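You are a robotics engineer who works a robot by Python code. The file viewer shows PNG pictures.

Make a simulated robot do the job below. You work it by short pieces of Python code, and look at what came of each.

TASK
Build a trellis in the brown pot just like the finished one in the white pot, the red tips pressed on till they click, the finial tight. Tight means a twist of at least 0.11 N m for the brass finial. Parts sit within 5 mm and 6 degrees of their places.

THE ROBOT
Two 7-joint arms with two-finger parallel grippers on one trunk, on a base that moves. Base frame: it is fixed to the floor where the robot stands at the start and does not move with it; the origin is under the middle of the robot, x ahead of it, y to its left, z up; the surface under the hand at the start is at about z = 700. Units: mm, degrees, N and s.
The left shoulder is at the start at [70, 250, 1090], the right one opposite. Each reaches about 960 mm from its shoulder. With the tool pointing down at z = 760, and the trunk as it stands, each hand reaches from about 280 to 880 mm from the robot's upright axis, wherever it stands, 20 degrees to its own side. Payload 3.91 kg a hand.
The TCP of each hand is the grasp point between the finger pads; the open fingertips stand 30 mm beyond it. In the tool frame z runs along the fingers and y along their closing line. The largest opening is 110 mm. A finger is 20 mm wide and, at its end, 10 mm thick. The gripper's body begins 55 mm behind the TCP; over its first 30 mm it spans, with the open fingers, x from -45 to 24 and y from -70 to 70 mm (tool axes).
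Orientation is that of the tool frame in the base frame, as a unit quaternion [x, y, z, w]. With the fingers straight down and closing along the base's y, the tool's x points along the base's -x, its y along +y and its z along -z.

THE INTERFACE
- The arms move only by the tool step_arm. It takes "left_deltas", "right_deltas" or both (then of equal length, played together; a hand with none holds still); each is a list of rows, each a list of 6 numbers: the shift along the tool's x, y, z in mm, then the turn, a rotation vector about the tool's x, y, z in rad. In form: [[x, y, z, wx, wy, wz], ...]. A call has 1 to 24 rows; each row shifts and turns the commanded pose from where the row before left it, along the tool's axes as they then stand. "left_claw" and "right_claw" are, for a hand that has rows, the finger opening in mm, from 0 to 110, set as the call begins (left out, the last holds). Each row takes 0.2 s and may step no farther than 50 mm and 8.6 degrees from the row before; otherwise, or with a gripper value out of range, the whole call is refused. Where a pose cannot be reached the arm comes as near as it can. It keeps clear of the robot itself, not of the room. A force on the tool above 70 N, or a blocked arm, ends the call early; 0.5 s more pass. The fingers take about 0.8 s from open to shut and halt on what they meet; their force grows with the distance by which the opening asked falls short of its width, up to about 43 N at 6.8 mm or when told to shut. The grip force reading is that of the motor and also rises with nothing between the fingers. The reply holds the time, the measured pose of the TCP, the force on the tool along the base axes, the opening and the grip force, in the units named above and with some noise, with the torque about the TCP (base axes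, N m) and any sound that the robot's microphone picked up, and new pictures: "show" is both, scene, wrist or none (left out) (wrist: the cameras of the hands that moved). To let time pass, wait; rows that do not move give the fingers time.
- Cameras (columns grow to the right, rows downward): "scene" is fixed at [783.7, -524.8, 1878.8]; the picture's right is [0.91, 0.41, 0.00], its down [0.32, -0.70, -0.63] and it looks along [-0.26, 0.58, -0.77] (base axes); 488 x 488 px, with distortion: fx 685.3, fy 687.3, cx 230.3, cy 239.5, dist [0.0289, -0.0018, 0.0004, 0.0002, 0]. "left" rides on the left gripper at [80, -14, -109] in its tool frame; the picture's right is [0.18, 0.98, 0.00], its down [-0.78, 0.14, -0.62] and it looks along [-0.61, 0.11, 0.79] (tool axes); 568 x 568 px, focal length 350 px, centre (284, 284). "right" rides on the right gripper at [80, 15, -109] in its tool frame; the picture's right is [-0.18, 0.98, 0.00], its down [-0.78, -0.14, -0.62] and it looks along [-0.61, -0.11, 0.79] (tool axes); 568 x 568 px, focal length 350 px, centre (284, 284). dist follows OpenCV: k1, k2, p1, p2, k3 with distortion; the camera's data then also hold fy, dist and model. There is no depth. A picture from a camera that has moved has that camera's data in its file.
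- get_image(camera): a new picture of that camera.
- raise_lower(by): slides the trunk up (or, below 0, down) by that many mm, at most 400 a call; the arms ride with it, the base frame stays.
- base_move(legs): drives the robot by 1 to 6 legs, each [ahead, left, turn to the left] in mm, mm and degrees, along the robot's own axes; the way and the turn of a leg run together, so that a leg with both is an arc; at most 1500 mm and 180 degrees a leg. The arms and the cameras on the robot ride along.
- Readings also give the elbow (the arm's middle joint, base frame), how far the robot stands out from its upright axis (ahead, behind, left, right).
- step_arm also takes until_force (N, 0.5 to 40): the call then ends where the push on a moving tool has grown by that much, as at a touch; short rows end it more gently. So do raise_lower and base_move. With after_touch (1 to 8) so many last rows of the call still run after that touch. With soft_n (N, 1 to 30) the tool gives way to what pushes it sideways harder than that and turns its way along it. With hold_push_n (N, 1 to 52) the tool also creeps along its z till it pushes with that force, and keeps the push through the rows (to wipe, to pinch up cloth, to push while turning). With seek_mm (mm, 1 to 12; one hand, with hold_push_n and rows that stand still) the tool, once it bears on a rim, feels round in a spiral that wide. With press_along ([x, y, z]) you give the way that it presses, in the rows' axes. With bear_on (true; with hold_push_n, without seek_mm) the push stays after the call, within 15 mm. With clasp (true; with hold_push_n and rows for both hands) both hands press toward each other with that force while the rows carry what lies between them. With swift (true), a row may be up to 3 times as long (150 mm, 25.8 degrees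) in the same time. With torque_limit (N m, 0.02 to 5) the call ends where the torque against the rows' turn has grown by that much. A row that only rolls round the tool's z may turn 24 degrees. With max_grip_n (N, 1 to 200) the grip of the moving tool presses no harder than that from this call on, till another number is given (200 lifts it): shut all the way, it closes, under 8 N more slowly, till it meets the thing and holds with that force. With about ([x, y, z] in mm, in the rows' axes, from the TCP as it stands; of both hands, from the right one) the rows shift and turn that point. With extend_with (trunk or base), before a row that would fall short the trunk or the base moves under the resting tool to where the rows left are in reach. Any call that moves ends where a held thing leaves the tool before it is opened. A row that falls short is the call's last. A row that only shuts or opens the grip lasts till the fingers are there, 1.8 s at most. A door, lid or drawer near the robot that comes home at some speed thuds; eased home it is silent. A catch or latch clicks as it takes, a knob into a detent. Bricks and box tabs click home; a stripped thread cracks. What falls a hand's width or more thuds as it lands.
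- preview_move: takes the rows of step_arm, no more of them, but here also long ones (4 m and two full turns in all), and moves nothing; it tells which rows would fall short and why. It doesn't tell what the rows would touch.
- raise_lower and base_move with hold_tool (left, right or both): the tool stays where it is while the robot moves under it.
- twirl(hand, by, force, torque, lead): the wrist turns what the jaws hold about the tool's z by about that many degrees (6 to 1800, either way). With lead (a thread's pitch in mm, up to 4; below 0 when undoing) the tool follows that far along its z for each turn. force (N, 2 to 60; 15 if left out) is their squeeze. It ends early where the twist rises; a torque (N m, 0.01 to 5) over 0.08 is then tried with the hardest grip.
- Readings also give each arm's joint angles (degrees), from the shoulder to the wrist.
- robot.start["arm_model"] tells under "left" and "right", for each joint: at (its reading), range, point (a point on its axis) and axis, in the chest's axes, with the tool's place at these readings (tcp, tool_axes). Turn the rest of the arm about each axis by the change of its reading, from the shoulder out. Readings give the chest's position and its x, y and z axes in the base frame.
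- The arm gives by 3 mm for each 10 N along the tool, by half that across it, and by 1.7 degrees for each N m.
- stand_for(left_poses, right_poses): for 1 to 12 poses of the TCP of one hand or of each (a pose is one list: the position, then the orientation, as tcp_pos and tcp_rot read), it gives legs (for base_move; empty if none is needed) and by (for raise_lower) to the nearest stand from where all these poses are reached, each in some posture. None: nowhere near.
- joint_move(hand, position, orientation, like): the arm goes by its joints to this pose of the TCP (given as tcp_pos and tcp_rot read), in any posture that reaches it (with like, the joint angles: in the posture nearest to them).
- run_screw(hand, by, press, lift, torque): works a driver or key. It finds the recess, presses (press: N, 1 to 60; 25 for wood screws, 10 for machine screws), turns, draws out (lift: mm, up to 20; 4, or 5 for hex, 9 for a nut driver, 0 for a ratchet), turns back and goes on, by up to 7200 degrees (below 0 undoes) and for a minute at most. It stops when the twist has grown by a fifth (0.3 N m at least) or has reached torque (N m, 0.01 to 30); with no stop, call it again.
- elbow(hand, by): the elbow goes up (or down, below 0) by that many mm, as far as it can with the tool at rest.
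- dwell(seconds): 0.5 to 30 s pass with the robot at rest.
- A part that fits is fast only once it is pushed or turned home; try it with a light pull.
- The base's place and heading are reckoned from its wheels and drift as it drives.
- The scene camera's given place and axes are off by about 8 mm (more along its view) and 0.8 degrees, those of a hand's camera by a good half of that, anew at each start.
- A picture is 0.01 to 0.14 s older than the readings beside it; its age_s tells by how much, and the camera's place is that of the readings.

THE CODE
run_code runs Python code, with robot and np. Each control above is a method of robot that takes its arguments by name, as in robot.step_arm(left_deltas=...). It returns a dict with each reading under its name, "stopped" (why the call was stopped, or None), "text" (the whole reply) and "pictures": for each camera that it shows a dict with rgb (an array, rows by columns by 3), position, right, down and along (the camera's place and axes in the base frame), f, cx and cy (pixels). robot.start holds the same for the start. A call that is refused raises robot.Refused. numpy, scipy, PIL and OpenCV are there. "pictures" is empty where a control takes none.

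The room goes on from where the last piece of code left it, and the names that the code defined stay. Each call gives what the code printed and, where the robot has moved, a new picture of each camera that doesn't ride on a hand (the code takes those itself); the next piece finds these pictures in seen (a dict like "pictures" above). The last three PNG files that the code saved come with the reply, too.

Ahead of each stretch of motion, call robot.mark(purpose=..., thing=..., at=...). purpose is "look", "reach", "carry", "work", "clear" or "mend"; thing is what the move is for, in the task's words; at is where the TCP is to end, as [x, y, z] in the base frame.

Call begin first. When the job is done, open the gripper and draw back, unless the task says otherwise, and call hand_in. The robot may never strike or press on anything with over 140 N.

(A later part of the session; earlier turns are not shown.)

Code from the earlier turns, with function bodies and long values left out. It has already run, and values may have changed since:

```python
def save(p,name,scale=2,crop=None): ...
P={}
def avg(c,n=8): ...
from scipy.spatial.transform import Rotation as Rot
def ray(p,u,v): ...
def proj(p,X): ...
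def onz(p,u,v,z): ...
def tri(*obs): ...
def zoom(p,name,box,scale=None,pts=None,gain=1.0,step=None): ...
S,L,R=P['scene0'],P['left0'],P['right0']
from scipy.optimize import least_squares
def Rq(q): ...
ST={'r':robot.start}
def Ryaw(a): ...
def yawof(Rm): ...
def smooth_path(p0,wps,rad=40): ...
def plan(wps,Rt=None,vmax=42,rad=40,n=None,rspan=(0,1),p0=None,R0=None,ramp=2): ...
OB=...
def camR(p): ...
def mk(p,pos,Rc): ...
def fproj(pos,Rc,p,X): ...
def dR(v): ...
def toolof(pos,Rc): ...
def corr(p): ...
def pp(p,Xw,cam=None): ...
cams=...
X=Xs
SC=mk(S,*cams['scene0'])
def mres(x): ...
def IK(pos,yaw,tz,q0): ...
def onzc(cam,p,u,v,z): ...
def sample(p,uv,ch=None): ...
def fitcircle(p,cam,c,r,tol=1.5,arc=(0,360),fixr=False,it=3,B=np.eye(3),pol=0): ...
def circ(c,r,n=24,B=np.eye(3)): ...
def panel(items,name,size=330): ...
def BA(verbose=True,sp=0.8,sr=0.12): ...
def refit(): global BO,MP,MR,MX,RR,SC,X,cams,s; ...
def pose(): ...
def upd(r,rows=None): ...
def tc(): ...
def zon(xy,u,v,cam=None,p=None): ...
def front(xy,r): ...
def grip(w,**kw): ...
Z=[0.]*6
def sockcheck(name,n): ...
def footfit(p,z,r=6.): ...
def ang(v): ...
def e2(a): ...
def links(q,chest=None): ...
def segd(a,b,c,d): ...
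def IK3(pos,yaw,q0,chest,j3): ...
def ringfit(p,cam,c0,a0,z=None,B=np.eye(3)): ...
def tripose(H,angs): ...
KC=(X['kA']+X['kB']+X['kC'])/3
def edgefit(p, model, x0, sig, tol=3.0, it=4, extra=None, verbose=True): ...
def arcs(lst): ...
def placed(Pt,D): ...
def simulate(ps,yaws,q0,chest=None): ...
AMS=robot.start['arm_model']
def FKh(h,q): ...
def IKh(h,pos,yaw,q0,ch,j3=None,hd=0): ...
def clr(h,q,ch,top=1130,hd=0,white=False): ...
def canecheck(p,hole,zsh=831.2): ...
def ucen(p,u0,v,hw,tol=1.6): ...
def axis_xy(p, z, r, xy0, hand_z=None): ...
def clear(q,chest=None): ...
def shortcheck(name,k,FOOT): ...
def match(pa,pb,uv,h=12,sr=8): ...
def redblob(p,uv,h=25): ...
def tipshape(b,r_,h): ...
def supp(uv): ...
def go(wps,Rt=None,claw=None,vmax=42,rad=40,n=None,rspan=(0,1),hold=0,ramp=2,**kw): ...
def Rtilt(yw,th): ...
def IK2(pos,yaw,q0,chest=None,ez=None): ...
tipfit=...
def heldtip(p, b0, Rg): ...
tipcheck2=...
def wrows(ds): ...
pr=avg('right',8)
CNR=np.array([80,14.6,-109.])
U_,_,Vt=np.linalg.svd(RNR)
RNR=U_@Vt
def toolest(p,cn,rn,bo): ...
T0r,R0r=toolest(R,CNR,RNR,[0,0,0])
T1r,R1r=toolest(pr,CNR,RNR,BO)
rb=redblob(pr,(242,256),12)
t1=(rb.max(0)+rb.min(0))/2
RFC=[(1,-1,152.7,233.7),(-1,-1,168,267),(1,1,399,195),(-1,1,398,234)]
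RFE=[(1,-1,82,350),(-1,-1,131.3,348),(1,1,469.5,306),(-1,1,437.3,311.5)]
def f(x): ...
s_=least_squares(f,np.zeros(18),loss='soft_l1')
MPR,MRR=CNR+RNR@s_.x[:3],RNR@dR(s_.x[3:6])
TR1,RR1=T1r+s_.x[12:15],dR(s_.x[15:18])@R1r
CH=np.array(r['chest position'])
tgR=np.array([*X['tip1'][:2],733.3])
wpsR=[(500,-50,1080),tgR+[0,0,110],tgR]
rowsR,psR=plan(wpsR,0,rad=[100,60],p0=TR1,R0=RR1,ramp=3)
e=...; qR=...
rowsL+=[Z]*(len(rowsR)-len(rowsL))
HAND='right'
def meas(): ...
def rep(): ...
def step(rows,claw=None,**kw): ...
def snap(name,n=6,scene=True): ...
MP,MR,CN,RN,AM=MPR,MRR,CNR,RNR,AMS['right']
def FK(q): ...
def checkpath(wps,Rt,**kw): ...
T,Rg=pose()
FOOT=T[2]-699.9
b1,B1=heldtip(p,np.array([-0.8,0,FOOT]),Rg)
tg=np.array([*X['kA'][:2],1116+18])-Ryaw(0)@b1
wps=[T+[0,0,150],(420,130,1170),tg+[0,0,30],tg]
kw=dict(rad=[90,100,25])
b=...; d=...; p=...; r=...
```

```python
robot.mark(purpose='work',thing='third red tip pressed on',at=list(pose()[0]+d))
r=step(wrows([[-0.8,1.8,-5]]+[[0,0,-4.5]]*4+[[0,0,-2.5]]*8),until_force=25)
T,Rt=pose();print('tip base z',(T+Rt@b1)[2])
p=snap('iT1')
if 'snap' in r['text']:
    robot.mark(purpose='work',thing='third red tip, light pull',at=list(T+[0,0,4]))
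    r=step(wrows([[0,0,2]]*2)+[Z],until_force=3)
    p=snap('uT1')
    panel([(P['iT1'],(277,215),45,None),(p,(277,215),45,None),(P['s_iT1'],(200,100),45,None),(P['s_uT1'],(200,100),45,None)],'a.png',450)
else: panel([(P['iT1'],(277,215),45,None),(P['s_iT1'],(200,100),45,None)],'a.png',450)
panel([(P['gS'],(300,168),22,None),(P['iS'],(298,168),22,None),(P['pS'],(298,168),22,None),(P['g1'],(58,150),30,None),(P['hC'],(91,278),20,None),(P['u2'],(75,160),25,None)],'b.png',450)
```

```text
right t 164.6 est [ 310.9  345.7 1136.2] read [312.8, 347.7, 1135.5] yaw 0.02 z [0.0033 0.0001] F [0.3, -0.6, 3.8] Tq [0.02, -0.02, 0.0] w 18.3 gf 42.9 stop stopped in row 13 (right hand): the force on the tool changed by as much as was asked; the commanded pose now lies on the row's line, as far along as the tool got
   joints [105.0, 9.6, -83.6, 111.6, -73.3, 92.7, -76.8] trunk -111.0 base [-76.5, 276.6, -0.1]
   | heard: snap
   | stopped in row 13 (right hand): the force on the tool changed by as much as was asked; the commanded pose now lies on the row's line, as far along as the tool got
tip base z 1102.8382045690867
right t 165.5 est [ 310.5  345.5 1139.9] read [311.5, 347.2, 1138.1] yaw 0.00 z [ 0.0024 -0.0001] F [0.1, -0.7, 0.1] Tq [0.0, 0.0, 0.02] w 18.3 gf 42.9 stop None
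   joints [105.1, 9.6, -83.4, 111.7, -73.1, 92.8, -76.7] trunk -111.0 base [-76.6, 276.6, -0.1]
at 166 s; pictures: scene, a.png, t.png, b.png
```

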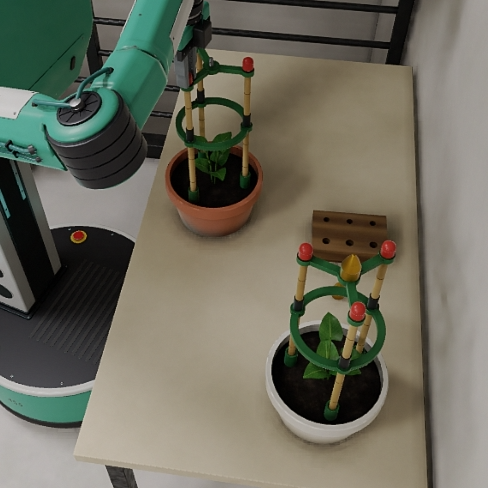

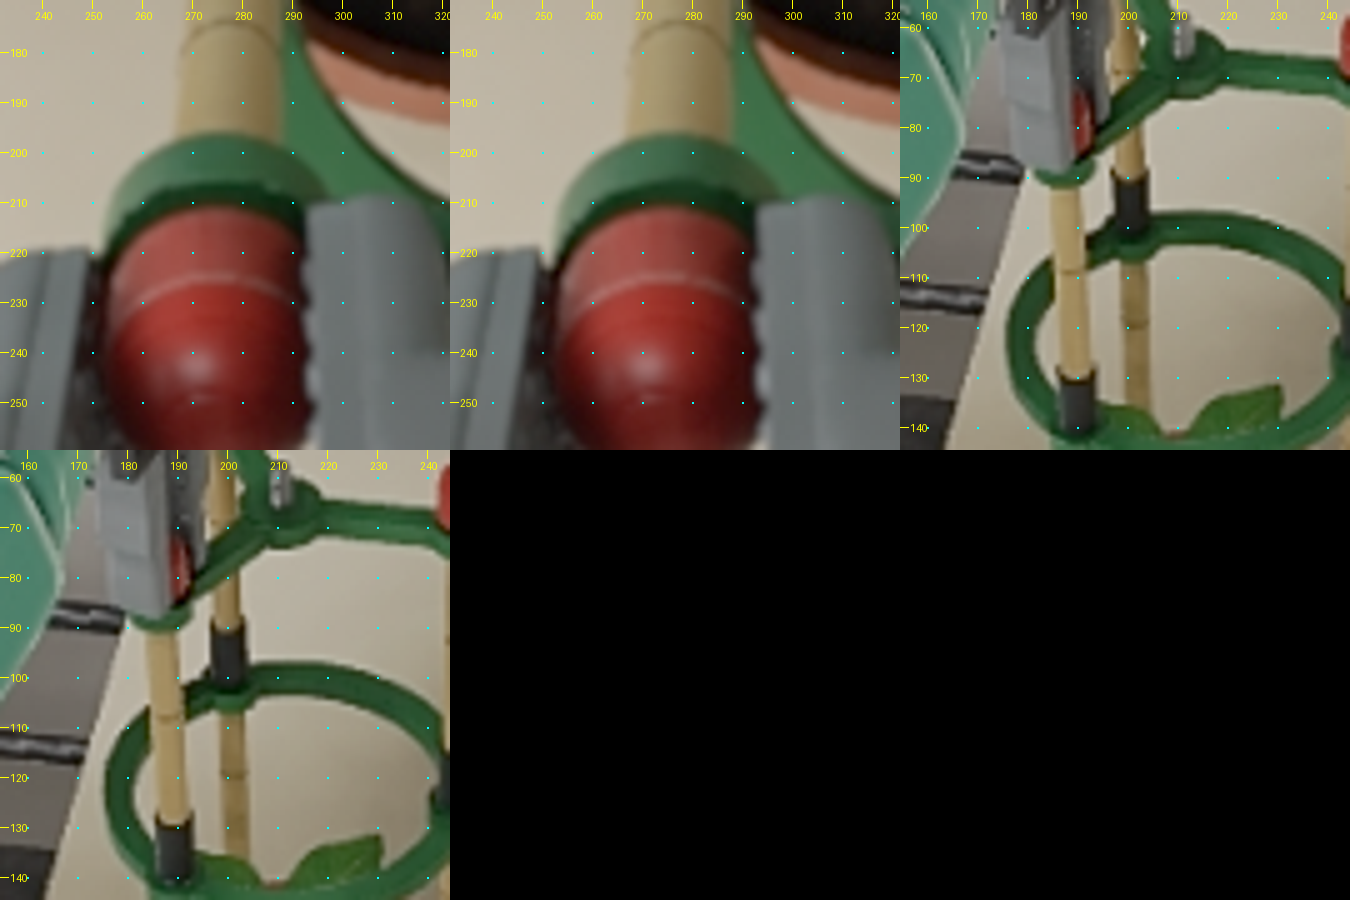

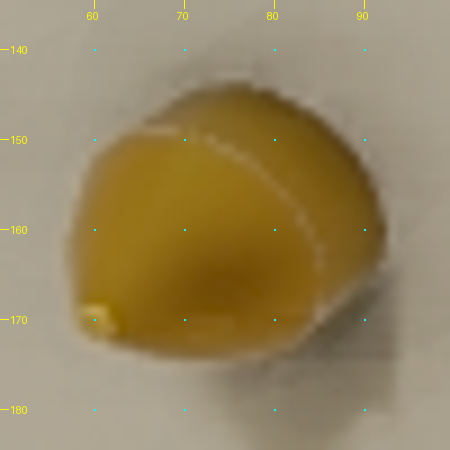

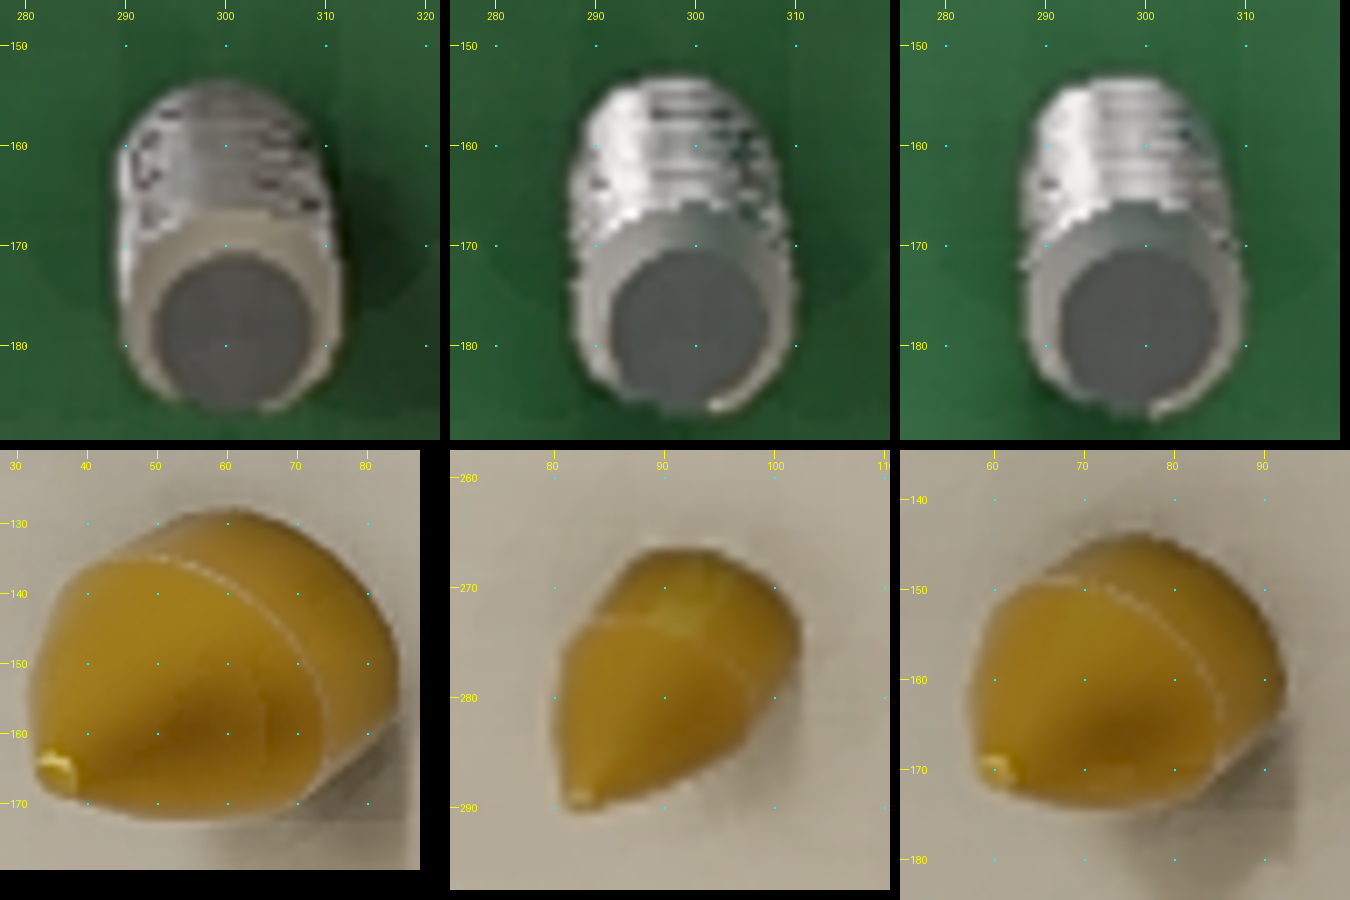

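```python
for nm in('g1','u2','h1'):
    p=P[nm];cam=cams[nm];a0=ang(cam[0]-X['fin'])
    c,r_,e=fitcircle(p,cam,[*X['fin'][:2],699.9],13,tol=2,arc=(a0-80,a0+80),it=5);print(nm,c.round(1),round(r_,2),round(e,2))
p=P['g1'];print([round(zon(X['fin'][:2]+13*e2(ang(cams['g1'][0]-X['fin']))[:2],66,142,cams['g1'],p),1)])
T,_=pose();tg=np.array([*X['fin'][:2],803.5])
wps=[T+[0,0,65],(500,300,1190),tg+[0,0,120],tg];kw=dict(rad=[25,90,60])
print(checkpath(wps,0,**kw))
rows,ps=plan(wps,0,**kw);qs=simulate(ps,[0]*len(ps),np.array(ST['r']['right_joint angles']));ch=np.array(ST['r']['chest position'])
for dz in(0,-70): print((ch+[0,0,dz]+FK(qs[-1])[2]).round()[[1,3,5]],clr('right',qs[-1],ch+[0,0,dz]),clr('right',qs[-1],ch+[0,0,dz],1140,white=True))
```

```text
g1 [659.1 304.  699.9] 13.53 0.09
u2 [659.5 303.6 699.9] 13.82 0.15
h1 [659.8 303.3 699.9] 13.67 0.11
[np.float64(714.1)]
18 rows; every row is in reach min clearance brown 201 white 155 end [  75.   -7.  -98.   31.  -93.   74. -141.]
155
[[  -9.   28. 1200.]
 [ 372.   95. 1097.]
 [ 661.  304.  996.]] [246, 264, 359] [289, 203, 176]
[[  -9.   28. 1130.]
 [ 372.   95. 1027.]
 [ 661.  304.  926.]] [246, 264, 359] [289, 203, 176]
at 166 s; pictures: scene
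```

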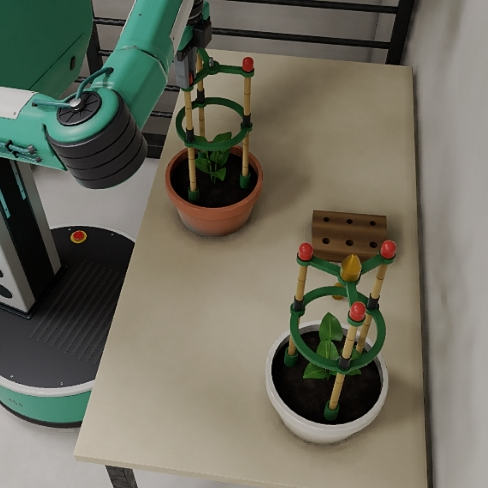

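```python
robot.mark(purpose='work',thing='third red tip, set back',at=list(T-[0,0,4]))
step(wrows([[0,0,-2],[0,0,-1.8]]))
robot.mark(purpose='clear',thing='third red tip',at=list(T+[0,0,50]))
grip(50)
FIN=np.array([659.5,303.6,699.9]);tg=np.array([*FIN[:2],803.5]);T,_=pose()
robot.mark(purpose='reach',thing='brass finial',at=[*FIN[:2],733.5])
r=go([T+[0,0,68],(500,300,1190),tg+[0,0,120],tg],0,**kw)
p=snap('hF',scene=False)
def finfit(p,c0):
    a0=ang(p['cam'][0]-c0);c,r_,e=fitcircle(p,p['cam'],c0,13.5,tol=3,arc=(a0-80,a0+80),it=6,fixr=True);print('finial',c.round(2),round(e,2),'tool',(p['eR'].T@(c-p['eT'])).round(2));return c
c=finfit(p,FIN)
zoom(p,'a.png',(200,110,360,270),5,pts=pp(p,np.r_[circ(c,13.5),[c+[0,0,42]]],p['cam']),gain=1.3)
if np.linalg.norm(c[:2]-p['eT'][:2])<5:
    r=upd(robot.raise_lower(by=round(733.3-pose()[0][2],1)));rep()
    p=snap('gF');c=finfit(p,c)
    zoom(p,'b.png',(190,160,370,340),5,pts=np.r_[pp(p,np.r_[circ(c,13.5),circ(c+[0,0,16],13.5),[c+[0,0,42]]],p['cam']),fproj(MP,MR,p,[[sx*9.7,sy*(p['w']/2+.85),30] for sx in(1,-1) for sy in(1,-1)])],gain=1.3)
    zoom(P['s_gF'],'c.png',(165,20,275,155),8,gain=1.4)
```

```text
right t 166.3 est [ 310.4  345.4 1136.1] read [312.5, 347.8, 1135.2] yaw 0.01 z [ 0.0025 -0.0004] F [-0.4, -0.5, 1.9] Tq [0.02, 0.01, 0.01] w 18.3 gf 42.7 stop None
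   joints [105.0, 9.6, -83.6, 111.8, -73.4, 92.7, -76.6] trunk -111.0 base [-76.6, 276.5, -0.1]
right t 166.9 est [ 310.3  345.4 1135.8] read [311.5, 347.5, 1134.6] yaw 0.02 z [ 0.0022 -0.0008] F [0.2, 0.0, 0.6] Tq [0.01, -0.05, -0.02] w 50.6 gf 0.0 stop None
   joints [104.9, 9.6, -83.7, 111.9, -73.3, 92.7, -76.6] trunk -111.0 base [-76.6, 276.6, -0.1]
right t 171.7 est [659.8 304.  802.9] read [662.6, 305.1, 801.5] yaw 0.01 z [0.0005 0.0003] F [-0.7, 0.4, -0.1] Tq [-0.02, -0.04, 0.02] w 50.6 gf 0.1 stop None
   joints [74.9, -6.0, -96.6, 32.8, -94.3, 74.4, -139.7] trunk -111.0 base [-76.6, 276.6, -0.1]
finial [658.16 302.09 699.9 ] 0.07 tool [  1.68  -1.91 103.01]
right t 173.2 est [659.3 304.4 734.3] read [661.2, 306.6, 734.2] yaw -0.05 z [0.0003 0.0005] F [-0.4, 0.1, -0.1] Tq [-0.01, 0.0, 0.05] w 50.6 gf 0.0 stop None
   joints [75.1, -6.1, -97.4, 32.5, -93.4, 74.2, -139.9] trunk -41.0 base [-76.6, 276.6, -0.1]
finial [656.81 303.34 699.9 ] 0.07 tool [ 2.55 -1.06 34.43]
at 173 s; pictures: scene, a.png, b.png, c.png
```

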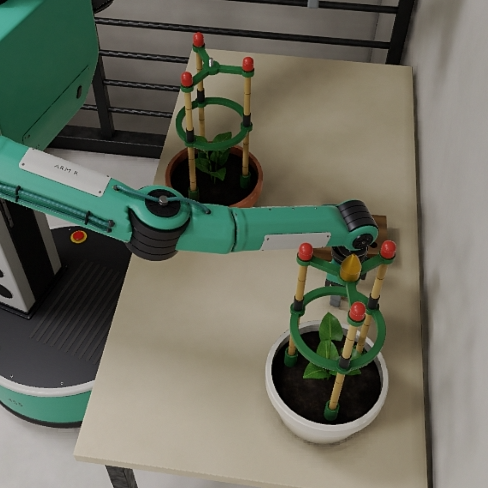

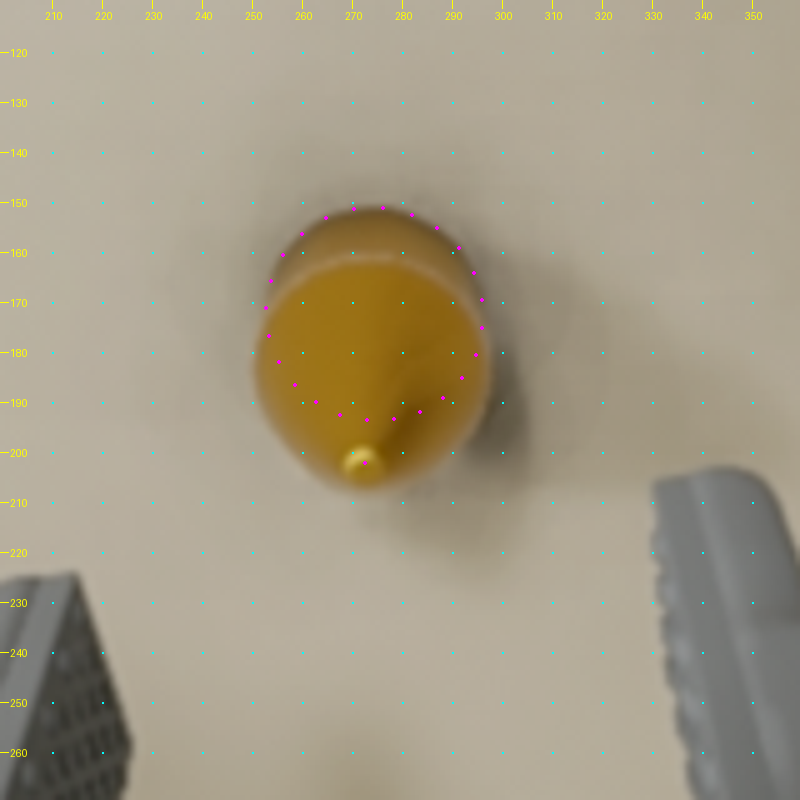

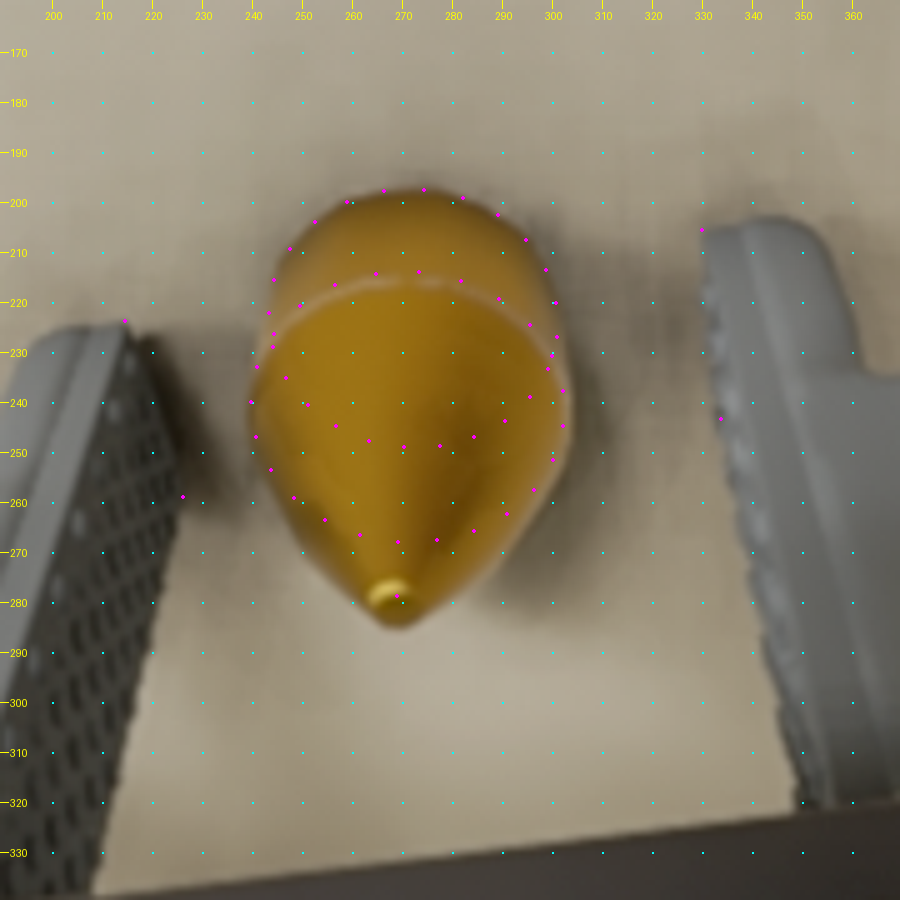

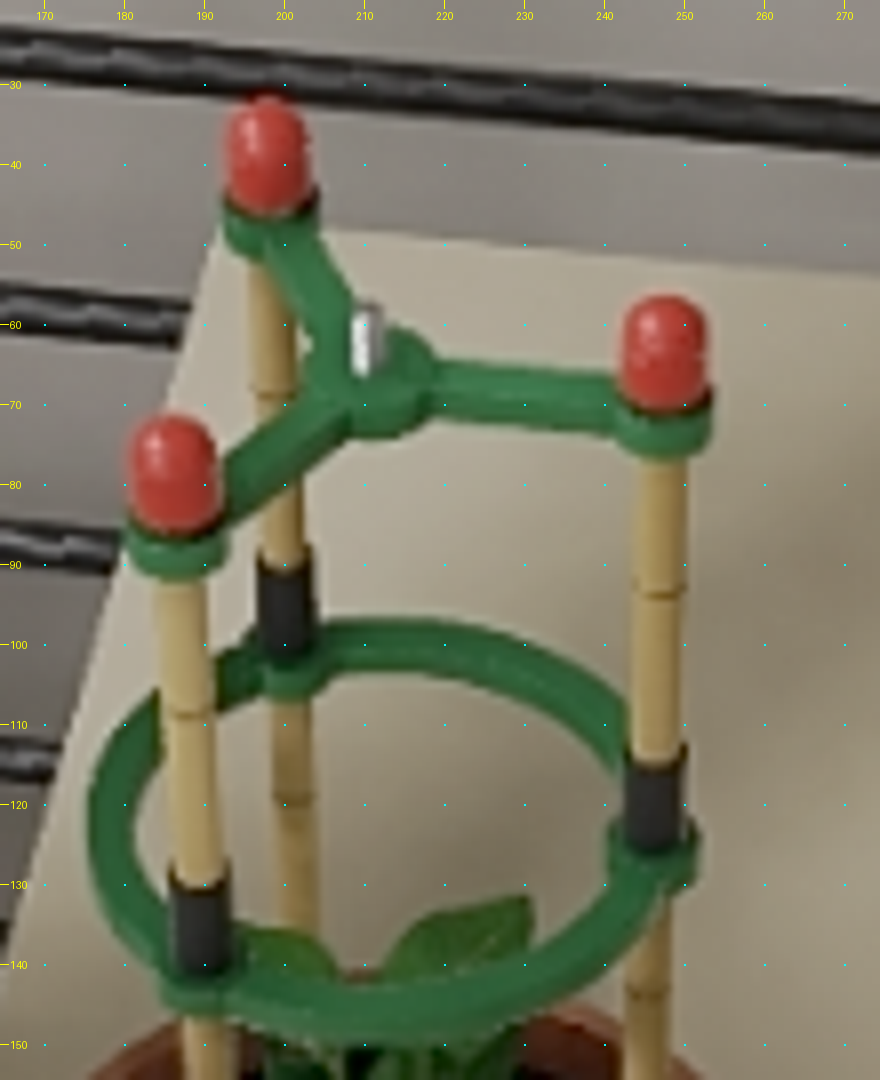

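```python
step([[2.1,-1.2,0.5,0,0,0],Z,Z,Z],0)
p=snap('gFc',scene=False);T,Rg=pose();FOOT=T[2]-699.9
c,r_,e=fitcircle(p,tc(),[0,0,FOOT],14,tol=2,arc=(-60,60),fixr=True,it=5);print('held',c.round(2),e);bF=c
if 24<ST['r']['right_grip_width']<30:
    robot.mark(purpose='carry',thing='brass finial',at=[*KC[:2],1150])
    r=upd(robot.raise_lower(by=120));rep()
    T,_=pose();yw=70;tg=np.array([*KC[:2],1116+18])+[-0.7,0.5,0]-Ryaw(yw)@bF
    wps=[T+[-15,0,200],(540,335,1205),tg+[0,0,35],tg];kw=dict(rad=[90,90,25],rspan=(0.3,0.95))
    if checkpath(wps,yw,**kw)>110:
        r=go(wps,yw,**kw);print([l for l in r['text'].split('\n') if 'allow' in l])
        p=snap('pF');T,Rt=pose()
        c,r_,e=fitcircle(p,tc(),bF,14,tol=2,arc=(-60,60),fixr=True,it=5);cw=T+Rt@c
        b,r2,e2_=fitcircle(p,p['cam'],[*KC[:2],1100.4],16,fixr=True,tol=2.5,arc=(yw+70,yw+290),it=5)
        print('held',c.round(2),'base',cw.round(2),'hub',b.round(2),e2_,'move',(b-cw).round(2))
        zoom(p,'a.png',(225,150,330,290),8,pts=np.r_[fproj(MP,MR,p,circ(c,14)),pp(p,np.r_[circ(b,16),circ(b,4,12),circ(b+[0,0,14.5],4,12)],p['cam'])],gain=1.5)
        zoom(P['s_pF'],'b.png',(180,15,245,90),13,pts=proj(SC,np.r_[circ(cw,14,12),circ(b,16,12),[b+[0,0,15.5]]]),gain=1.4)
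```

```text
right t 174.6 est [657.1 303.2 733.6] read [658.9, 304.9, 733.1] yaw -0.05 z [-0.0004  0.0002] F [-0.2, -1.0, 3.7] Tq [0.0, -0.03, 0.01] w 26.5 gf 42.5 stop None
   joints [75.2, -5.5, -97.5, 33.7, -93.5, 74.2, -139.3] trunk -41.0 base [-76.6, 276.5, -0.1]
held [3.000e-02 7.000e-02 3.373e+01] 0.03892656353788718
right t 176.7 est [658.8 302.8 851.1] read [660.9, 304.4, 851.4] yaw -0.00 z [-0.0017 -0.0009] F [-0.5, 1.0, -1.8] Tq [-0.01, -0.02, -0.02] w 26.5 gf 42.6 stop None
   joints [75.0, -5.7, -97.7, 33.4, -93.4, 74.0, -139.5] trunk -161.0 base [-76.6, 276.6, -0.1]
17 rows; every row is in reach min clearance brown 225 white 161 end [  99.    0.  -83.  101.  -79.   96. -148.]
right t 181.2 est [ 327.8  410.5 1168.1] read [328.8, 411.9, 1167.1] yaw 69.99 z [0.0008 0.0025] F [0.2, 0.1, -0.7] Tq [0.03, 0.02, 0.0] w 26.5 gf 42.9 stop None
   joints [99.8, 0.4, -82.1, 101.6, -79.1, 95.4, -147.6] trunk -161.0 base [-76.6, 276.6, -0.1]
["right joints allow a turn about the tool's z of: [360.0, -20.0]"]
held [ 0.55  0.06 33.73] base [ 327.54  410.04 1134.41] hub [ 328.39  410.48 1100.4 ] 0.1449511870856677 move [  0.85   0.44 -34.01]
at 181 s; pictures: scene, a.png, b.png
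```

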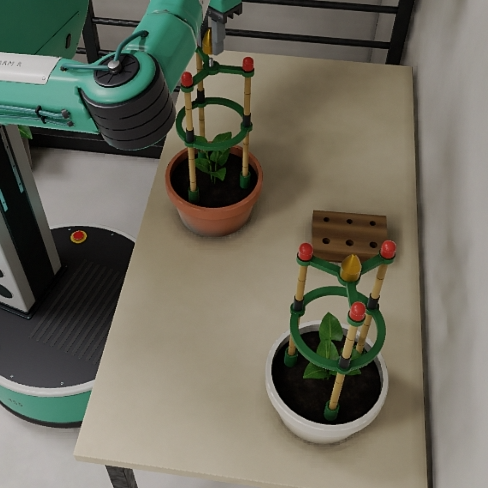

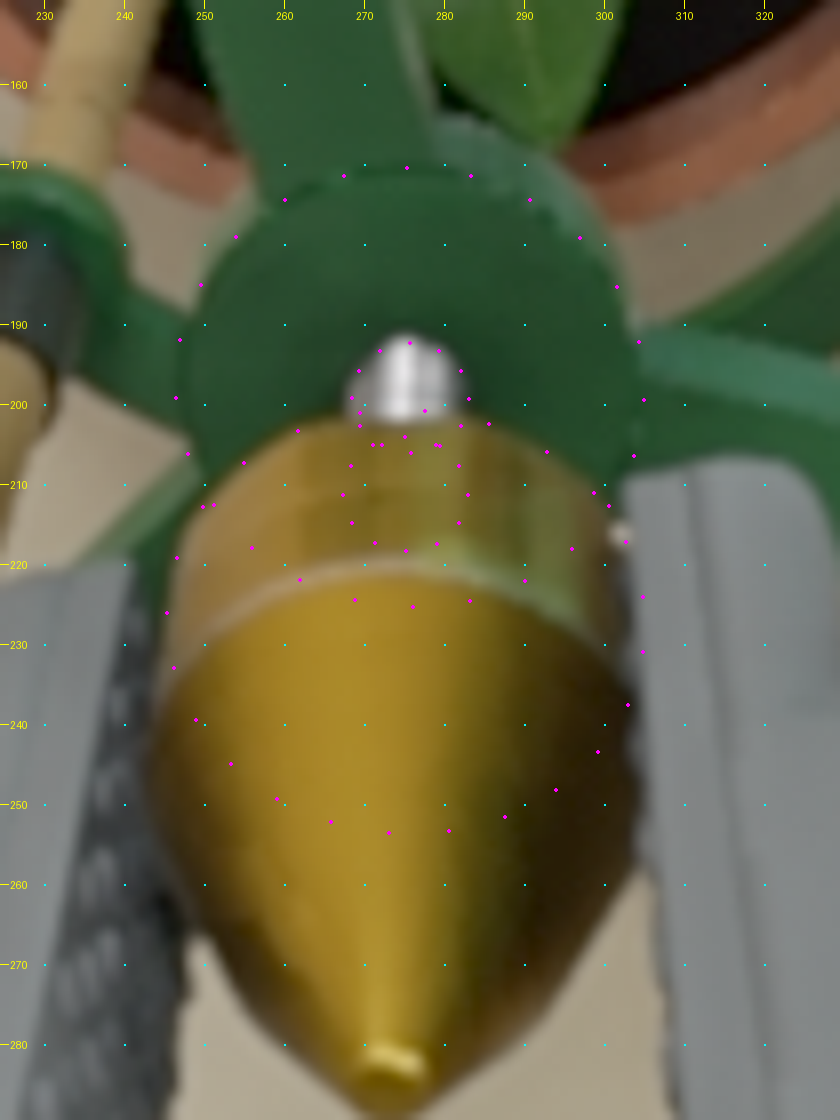

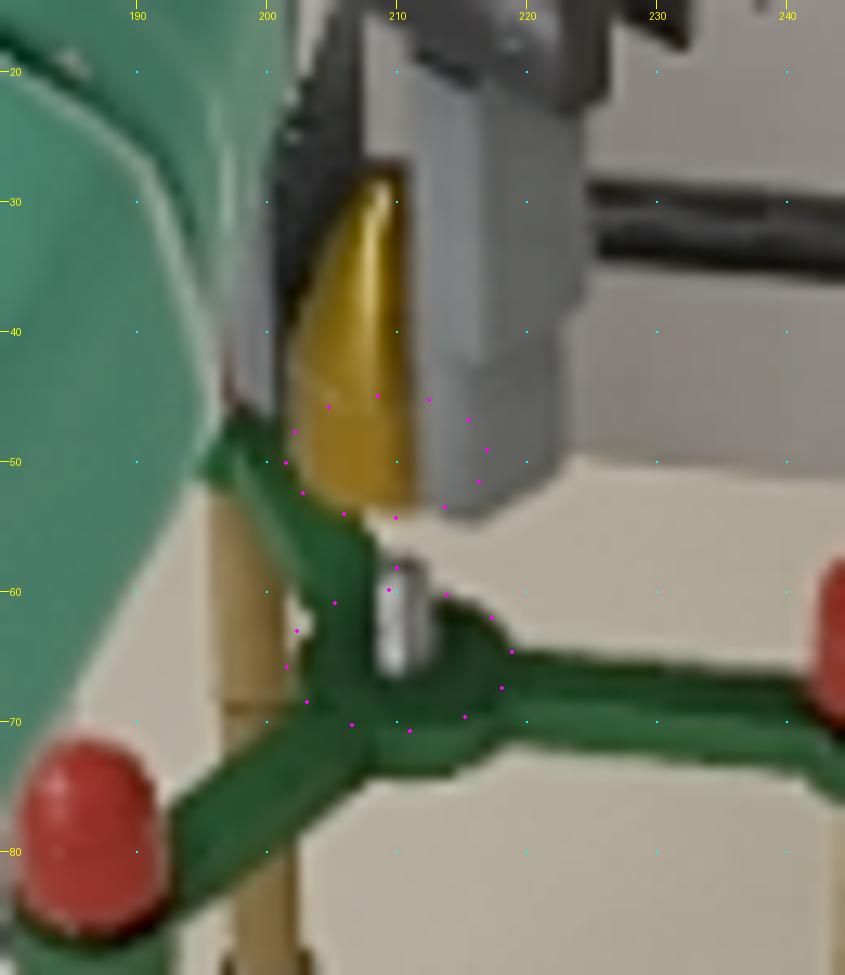

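```python
robot.mark(purpose='carry',thing='brass finial onto the stud',at=[*KC[:2],1146])
r=step([[0.1,-0.8,5,0,0,0],[0,0,5,0,0,0],[0,0,4,0,0,0]]+[[0,0,2,0,0,0]]*11,until_force=4)
T,Rt=pose();print('base z',(T+Rt@bF)[2])
p=snap('iF')
zoom(p,'a.png',(225,150,330,290),7,gain=1.5)
zoom(P['s_iF'],'b.png',(180,15,245,90),12,gain=1.4)
print(robot.preview_move(right_deltas=[[0,0,0,0,0,np.radians(20)]]*15)['text'])
```

```text
right t 184.4 est [ 328.6  409.8 1141. ] read [330.6, 411.6, 1140.7] yaw 69.98 z [ 0.     -0.0001] F [-0.3, -0.6, 0.9] Tq [-0.01, -0.01, 0.04] w 26.5 gf 43.4 stop stopped in row 13 (right hand): the force on the tool changed by as much as was asked; the commanded pose now lies on the row's line, as far along as the tool got
   joints [97.6, 0.6, -84.4, 102.6, -81.6, 93.7, -147.3] trunk -159.0 base [-76.6, 276.6, -0.1]
   | stopped in row 13 (right hand): the force on the tool changed by as much as was asked; the commanded pose now lies on the row's line, as far along as the tool got
base z 1107.308821368894
every row is in reach
at 184 s; pictures: scene, a.png, b.png
```

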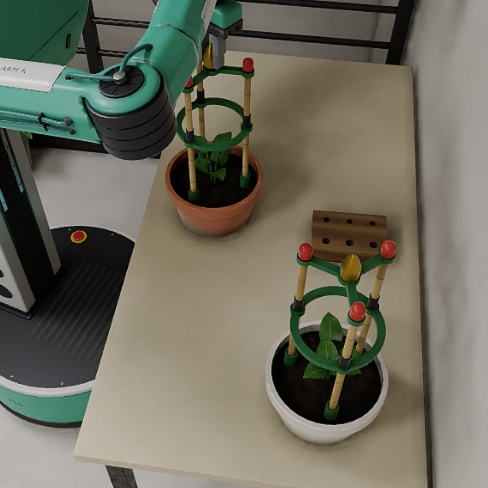

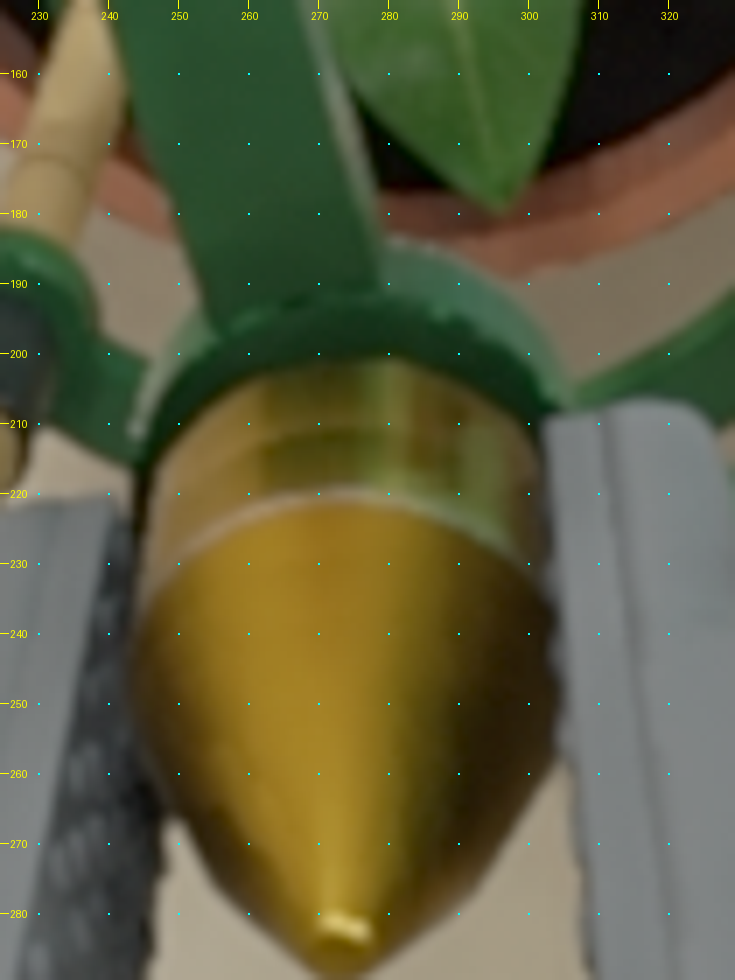

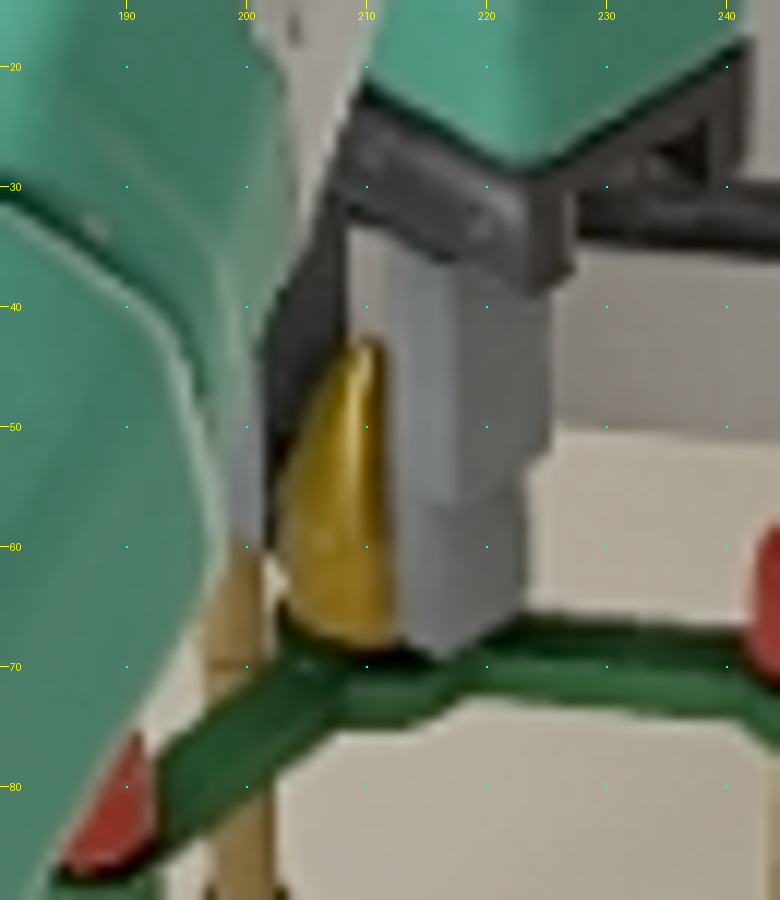

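```python
robot.mark(purpose='work',thing='brass finial screwed on',at=[*KC[:2],1136])
z0=pose()[0][2]
r=step([[0,0,0,0,0,float(np.radians(a))] for a in [10]+[20]*14+[10]],hold_push_n=3,torque_limit=0.1)
T,Rt=pose();print('base z',(T+Rt@bF)[2],'sank',z0-T[2])
p=snap('tF1')
panel([(P['iF'],(274,215),45,None),(p,(274,215),45,None),(P['s_iF'],(212,60),30,None),(P['s_tF1'],(212,60),30,None)],'a.png',450)
```

```text
right t 188.0 est [ 328.7  409.4 1140.1] read [330.4, 411.4, 1138.7] yaw 129.96 z [-0.0015  0.0018] F [-0.1, -0.4, 2.9] Tq [0.0, -0.02, 0.04] w 26.4 gf 43.0 stop None
   joints [118.8, -1.0, -103.5, 102.4, -63.6, 71.7, 145.6] trunk -159.0 base [-76.6, 276.6, -0.1]
base z 1106.3369685669845 sank 0.9718649577191627
at 188 s; pictures: scene, t.png, a.png
```

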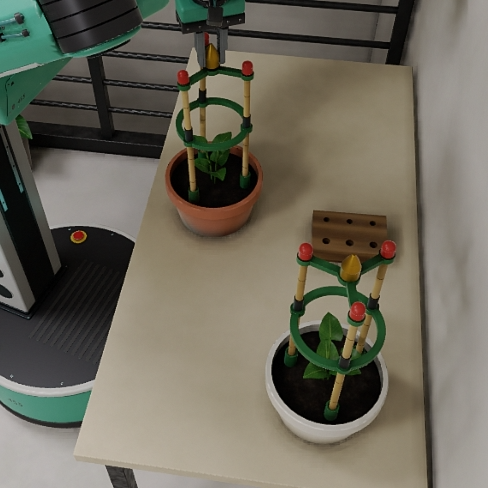

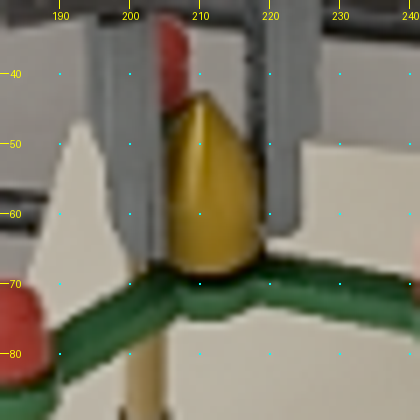

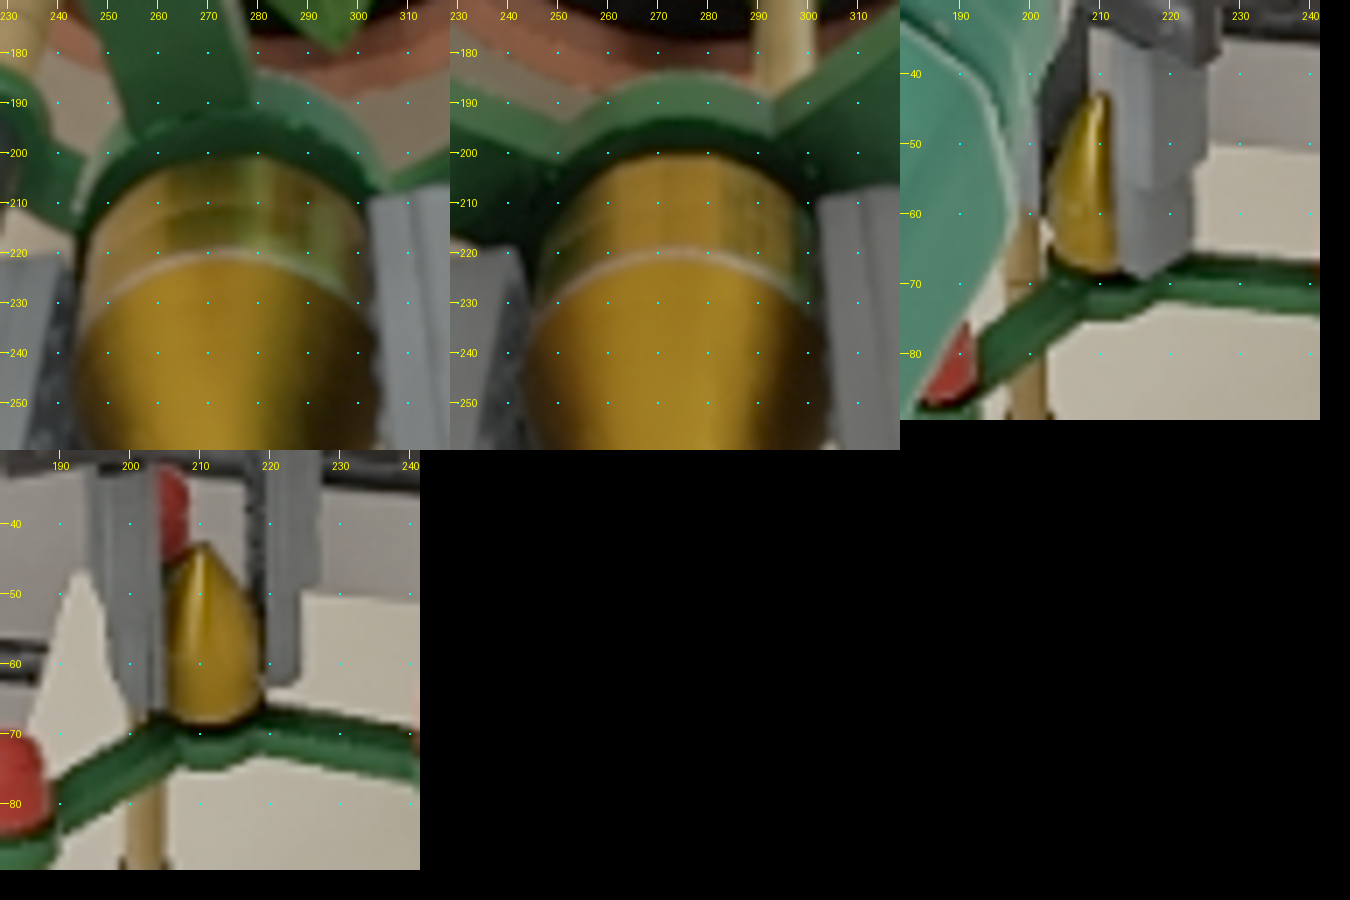

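```python
zoom(P['s_tF1'],'a.png',(160,20,280,245),5,gain=1.5)
zoom(P['s_gT1'],'b.png',(160,20,280,245),5,gain=1.5)
save(P['tF1'],'c.png',2)
```

```text
at 188 s; pictures: a.png, b.png, c.png
```

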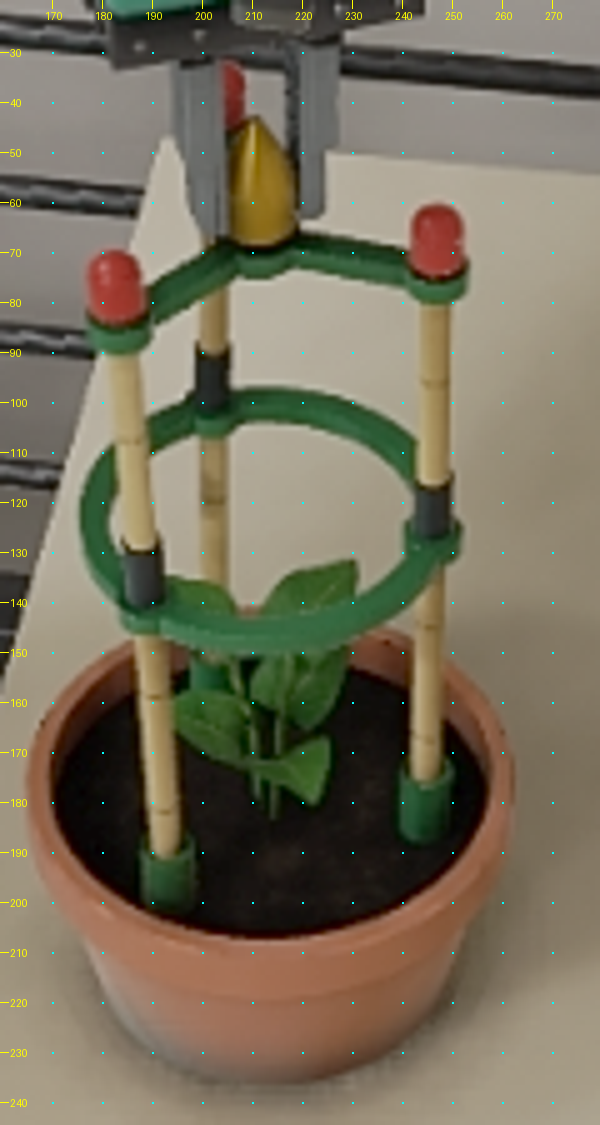

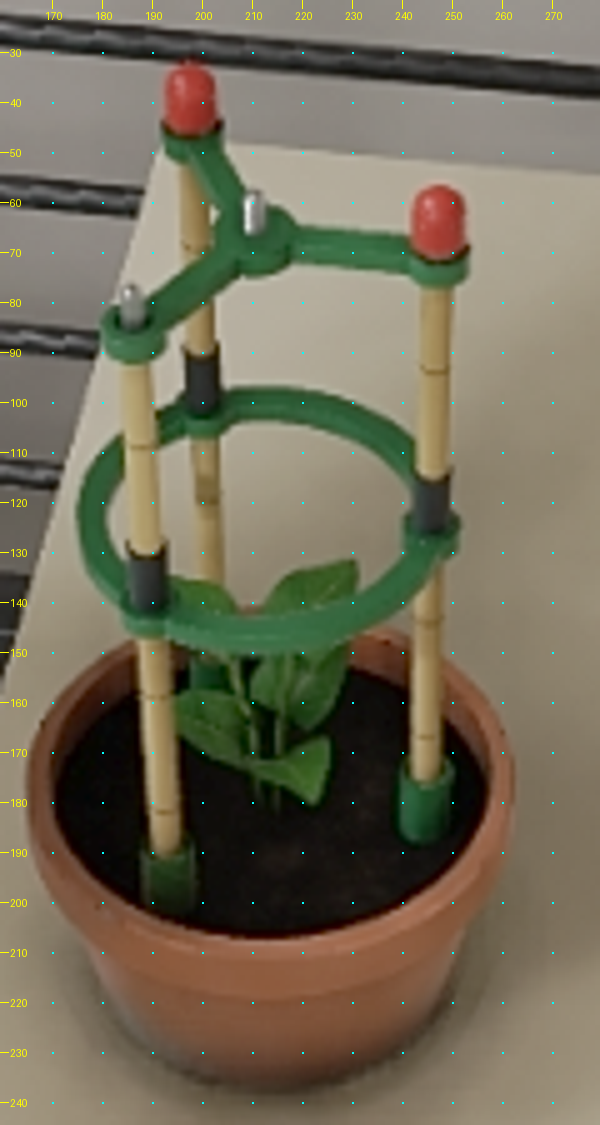

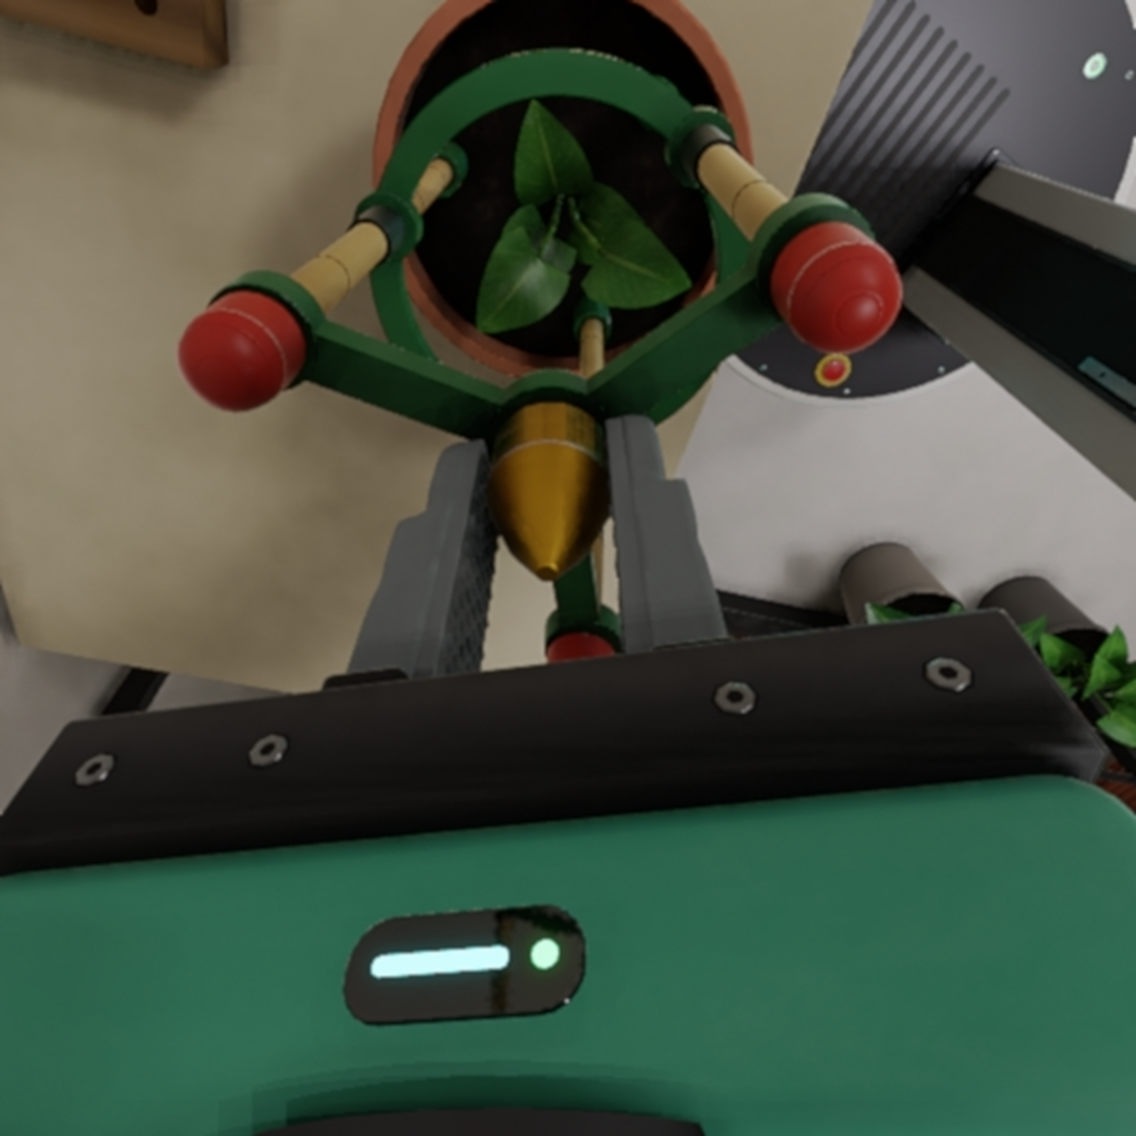

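```python
def twist(name):
    ps=P['s_'+name];out=[];W=[]
    for k in('kA','kB','kC'):
        try:
            u=proj(SC,[*X[k][:2],1112]);rb=redblob(ps,u,14);s0=supp(rb)
            s_=least_squares(lambda x:supp(proj(SC,tipshape([x[0],x[1],1102.5],9.9,11)))-s0,X[k][:2],loss='soft_l1',f_scale=.5)
            d=s_.x-X[k][:2];a=(ang(s_.x-KC[:2])-ang(X[k]-KC)+180)%360-180
            print(k,'off',d.round(1),'angle %.1f'%a,'resid %.2f'%np.abs(s_.fun).mean())
        except Exception as e: print(k,'hidden')
print('before');twist('gF');print('held');twist('tF1')
grip(36)
r=step([[0,0,0,0,0,float(-np.radians(a))] for a in [10]+[23.3]*12+[10]])
p=snap('wF1');twist('wF1')
zoom(P['s_wF1'],'a.png',(160,20,280,245),5,gain=1.5)
save(p,'b.png',2)
```

```text
before
kA off [-0.3  2.1] angle -0.7 resid 0.35
kB off [1.  1.4] angle 0.9 resid 0.33
kC off [-0.4  5.1] angle -2.7 resid 1.08
held
kA off [-8.6  3.8] angle -7.9 resid 0.44
kB off [  4.3 -10.7] angle -9.4 resid 0.42
kC off [13.5  9.1] angle -13.9 resid 1.18
right t 189.1 est [ 328.7  409.3 1139.7] read [330.7, 410.4, 1137.9] yaw 129.93 z [-0.0016  0.0018] F [0.2, 0.5, 0.8] Tq [-0.01, -0.01, 0.01] w 36.6 gf 0.0 stop None
   joints [118.8, -1.0, -103.5, 102.5, -63.6, 71.7, 145.8] trunk -159.0 base [-76.6, 276.6, -0.1]
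right t 192.4 est [ 328.5  409.3 1139.7] read [330.3, 411.0, 1139.6] yaw 69.58 z [-0.0002  0.0019] F [-0.7, -0.2, 0.2] Tq [0.01, 0.0, 0.01] w 36.6 gf 0.1 stop None
   joints [95.9, 0.5, -83.3, 102.9, -83.2, 95.1, -146.7] trunk -159.0 base [-76.6, 276.6, -0.1]
kA off [29.2 -5.3] angle 24.1 resid 6.28
kB off [ 2.6 -8.4] angle -7.3 resid 0.51
kC hidden
at 192 s; pictures: scene, a.png, b.png
```

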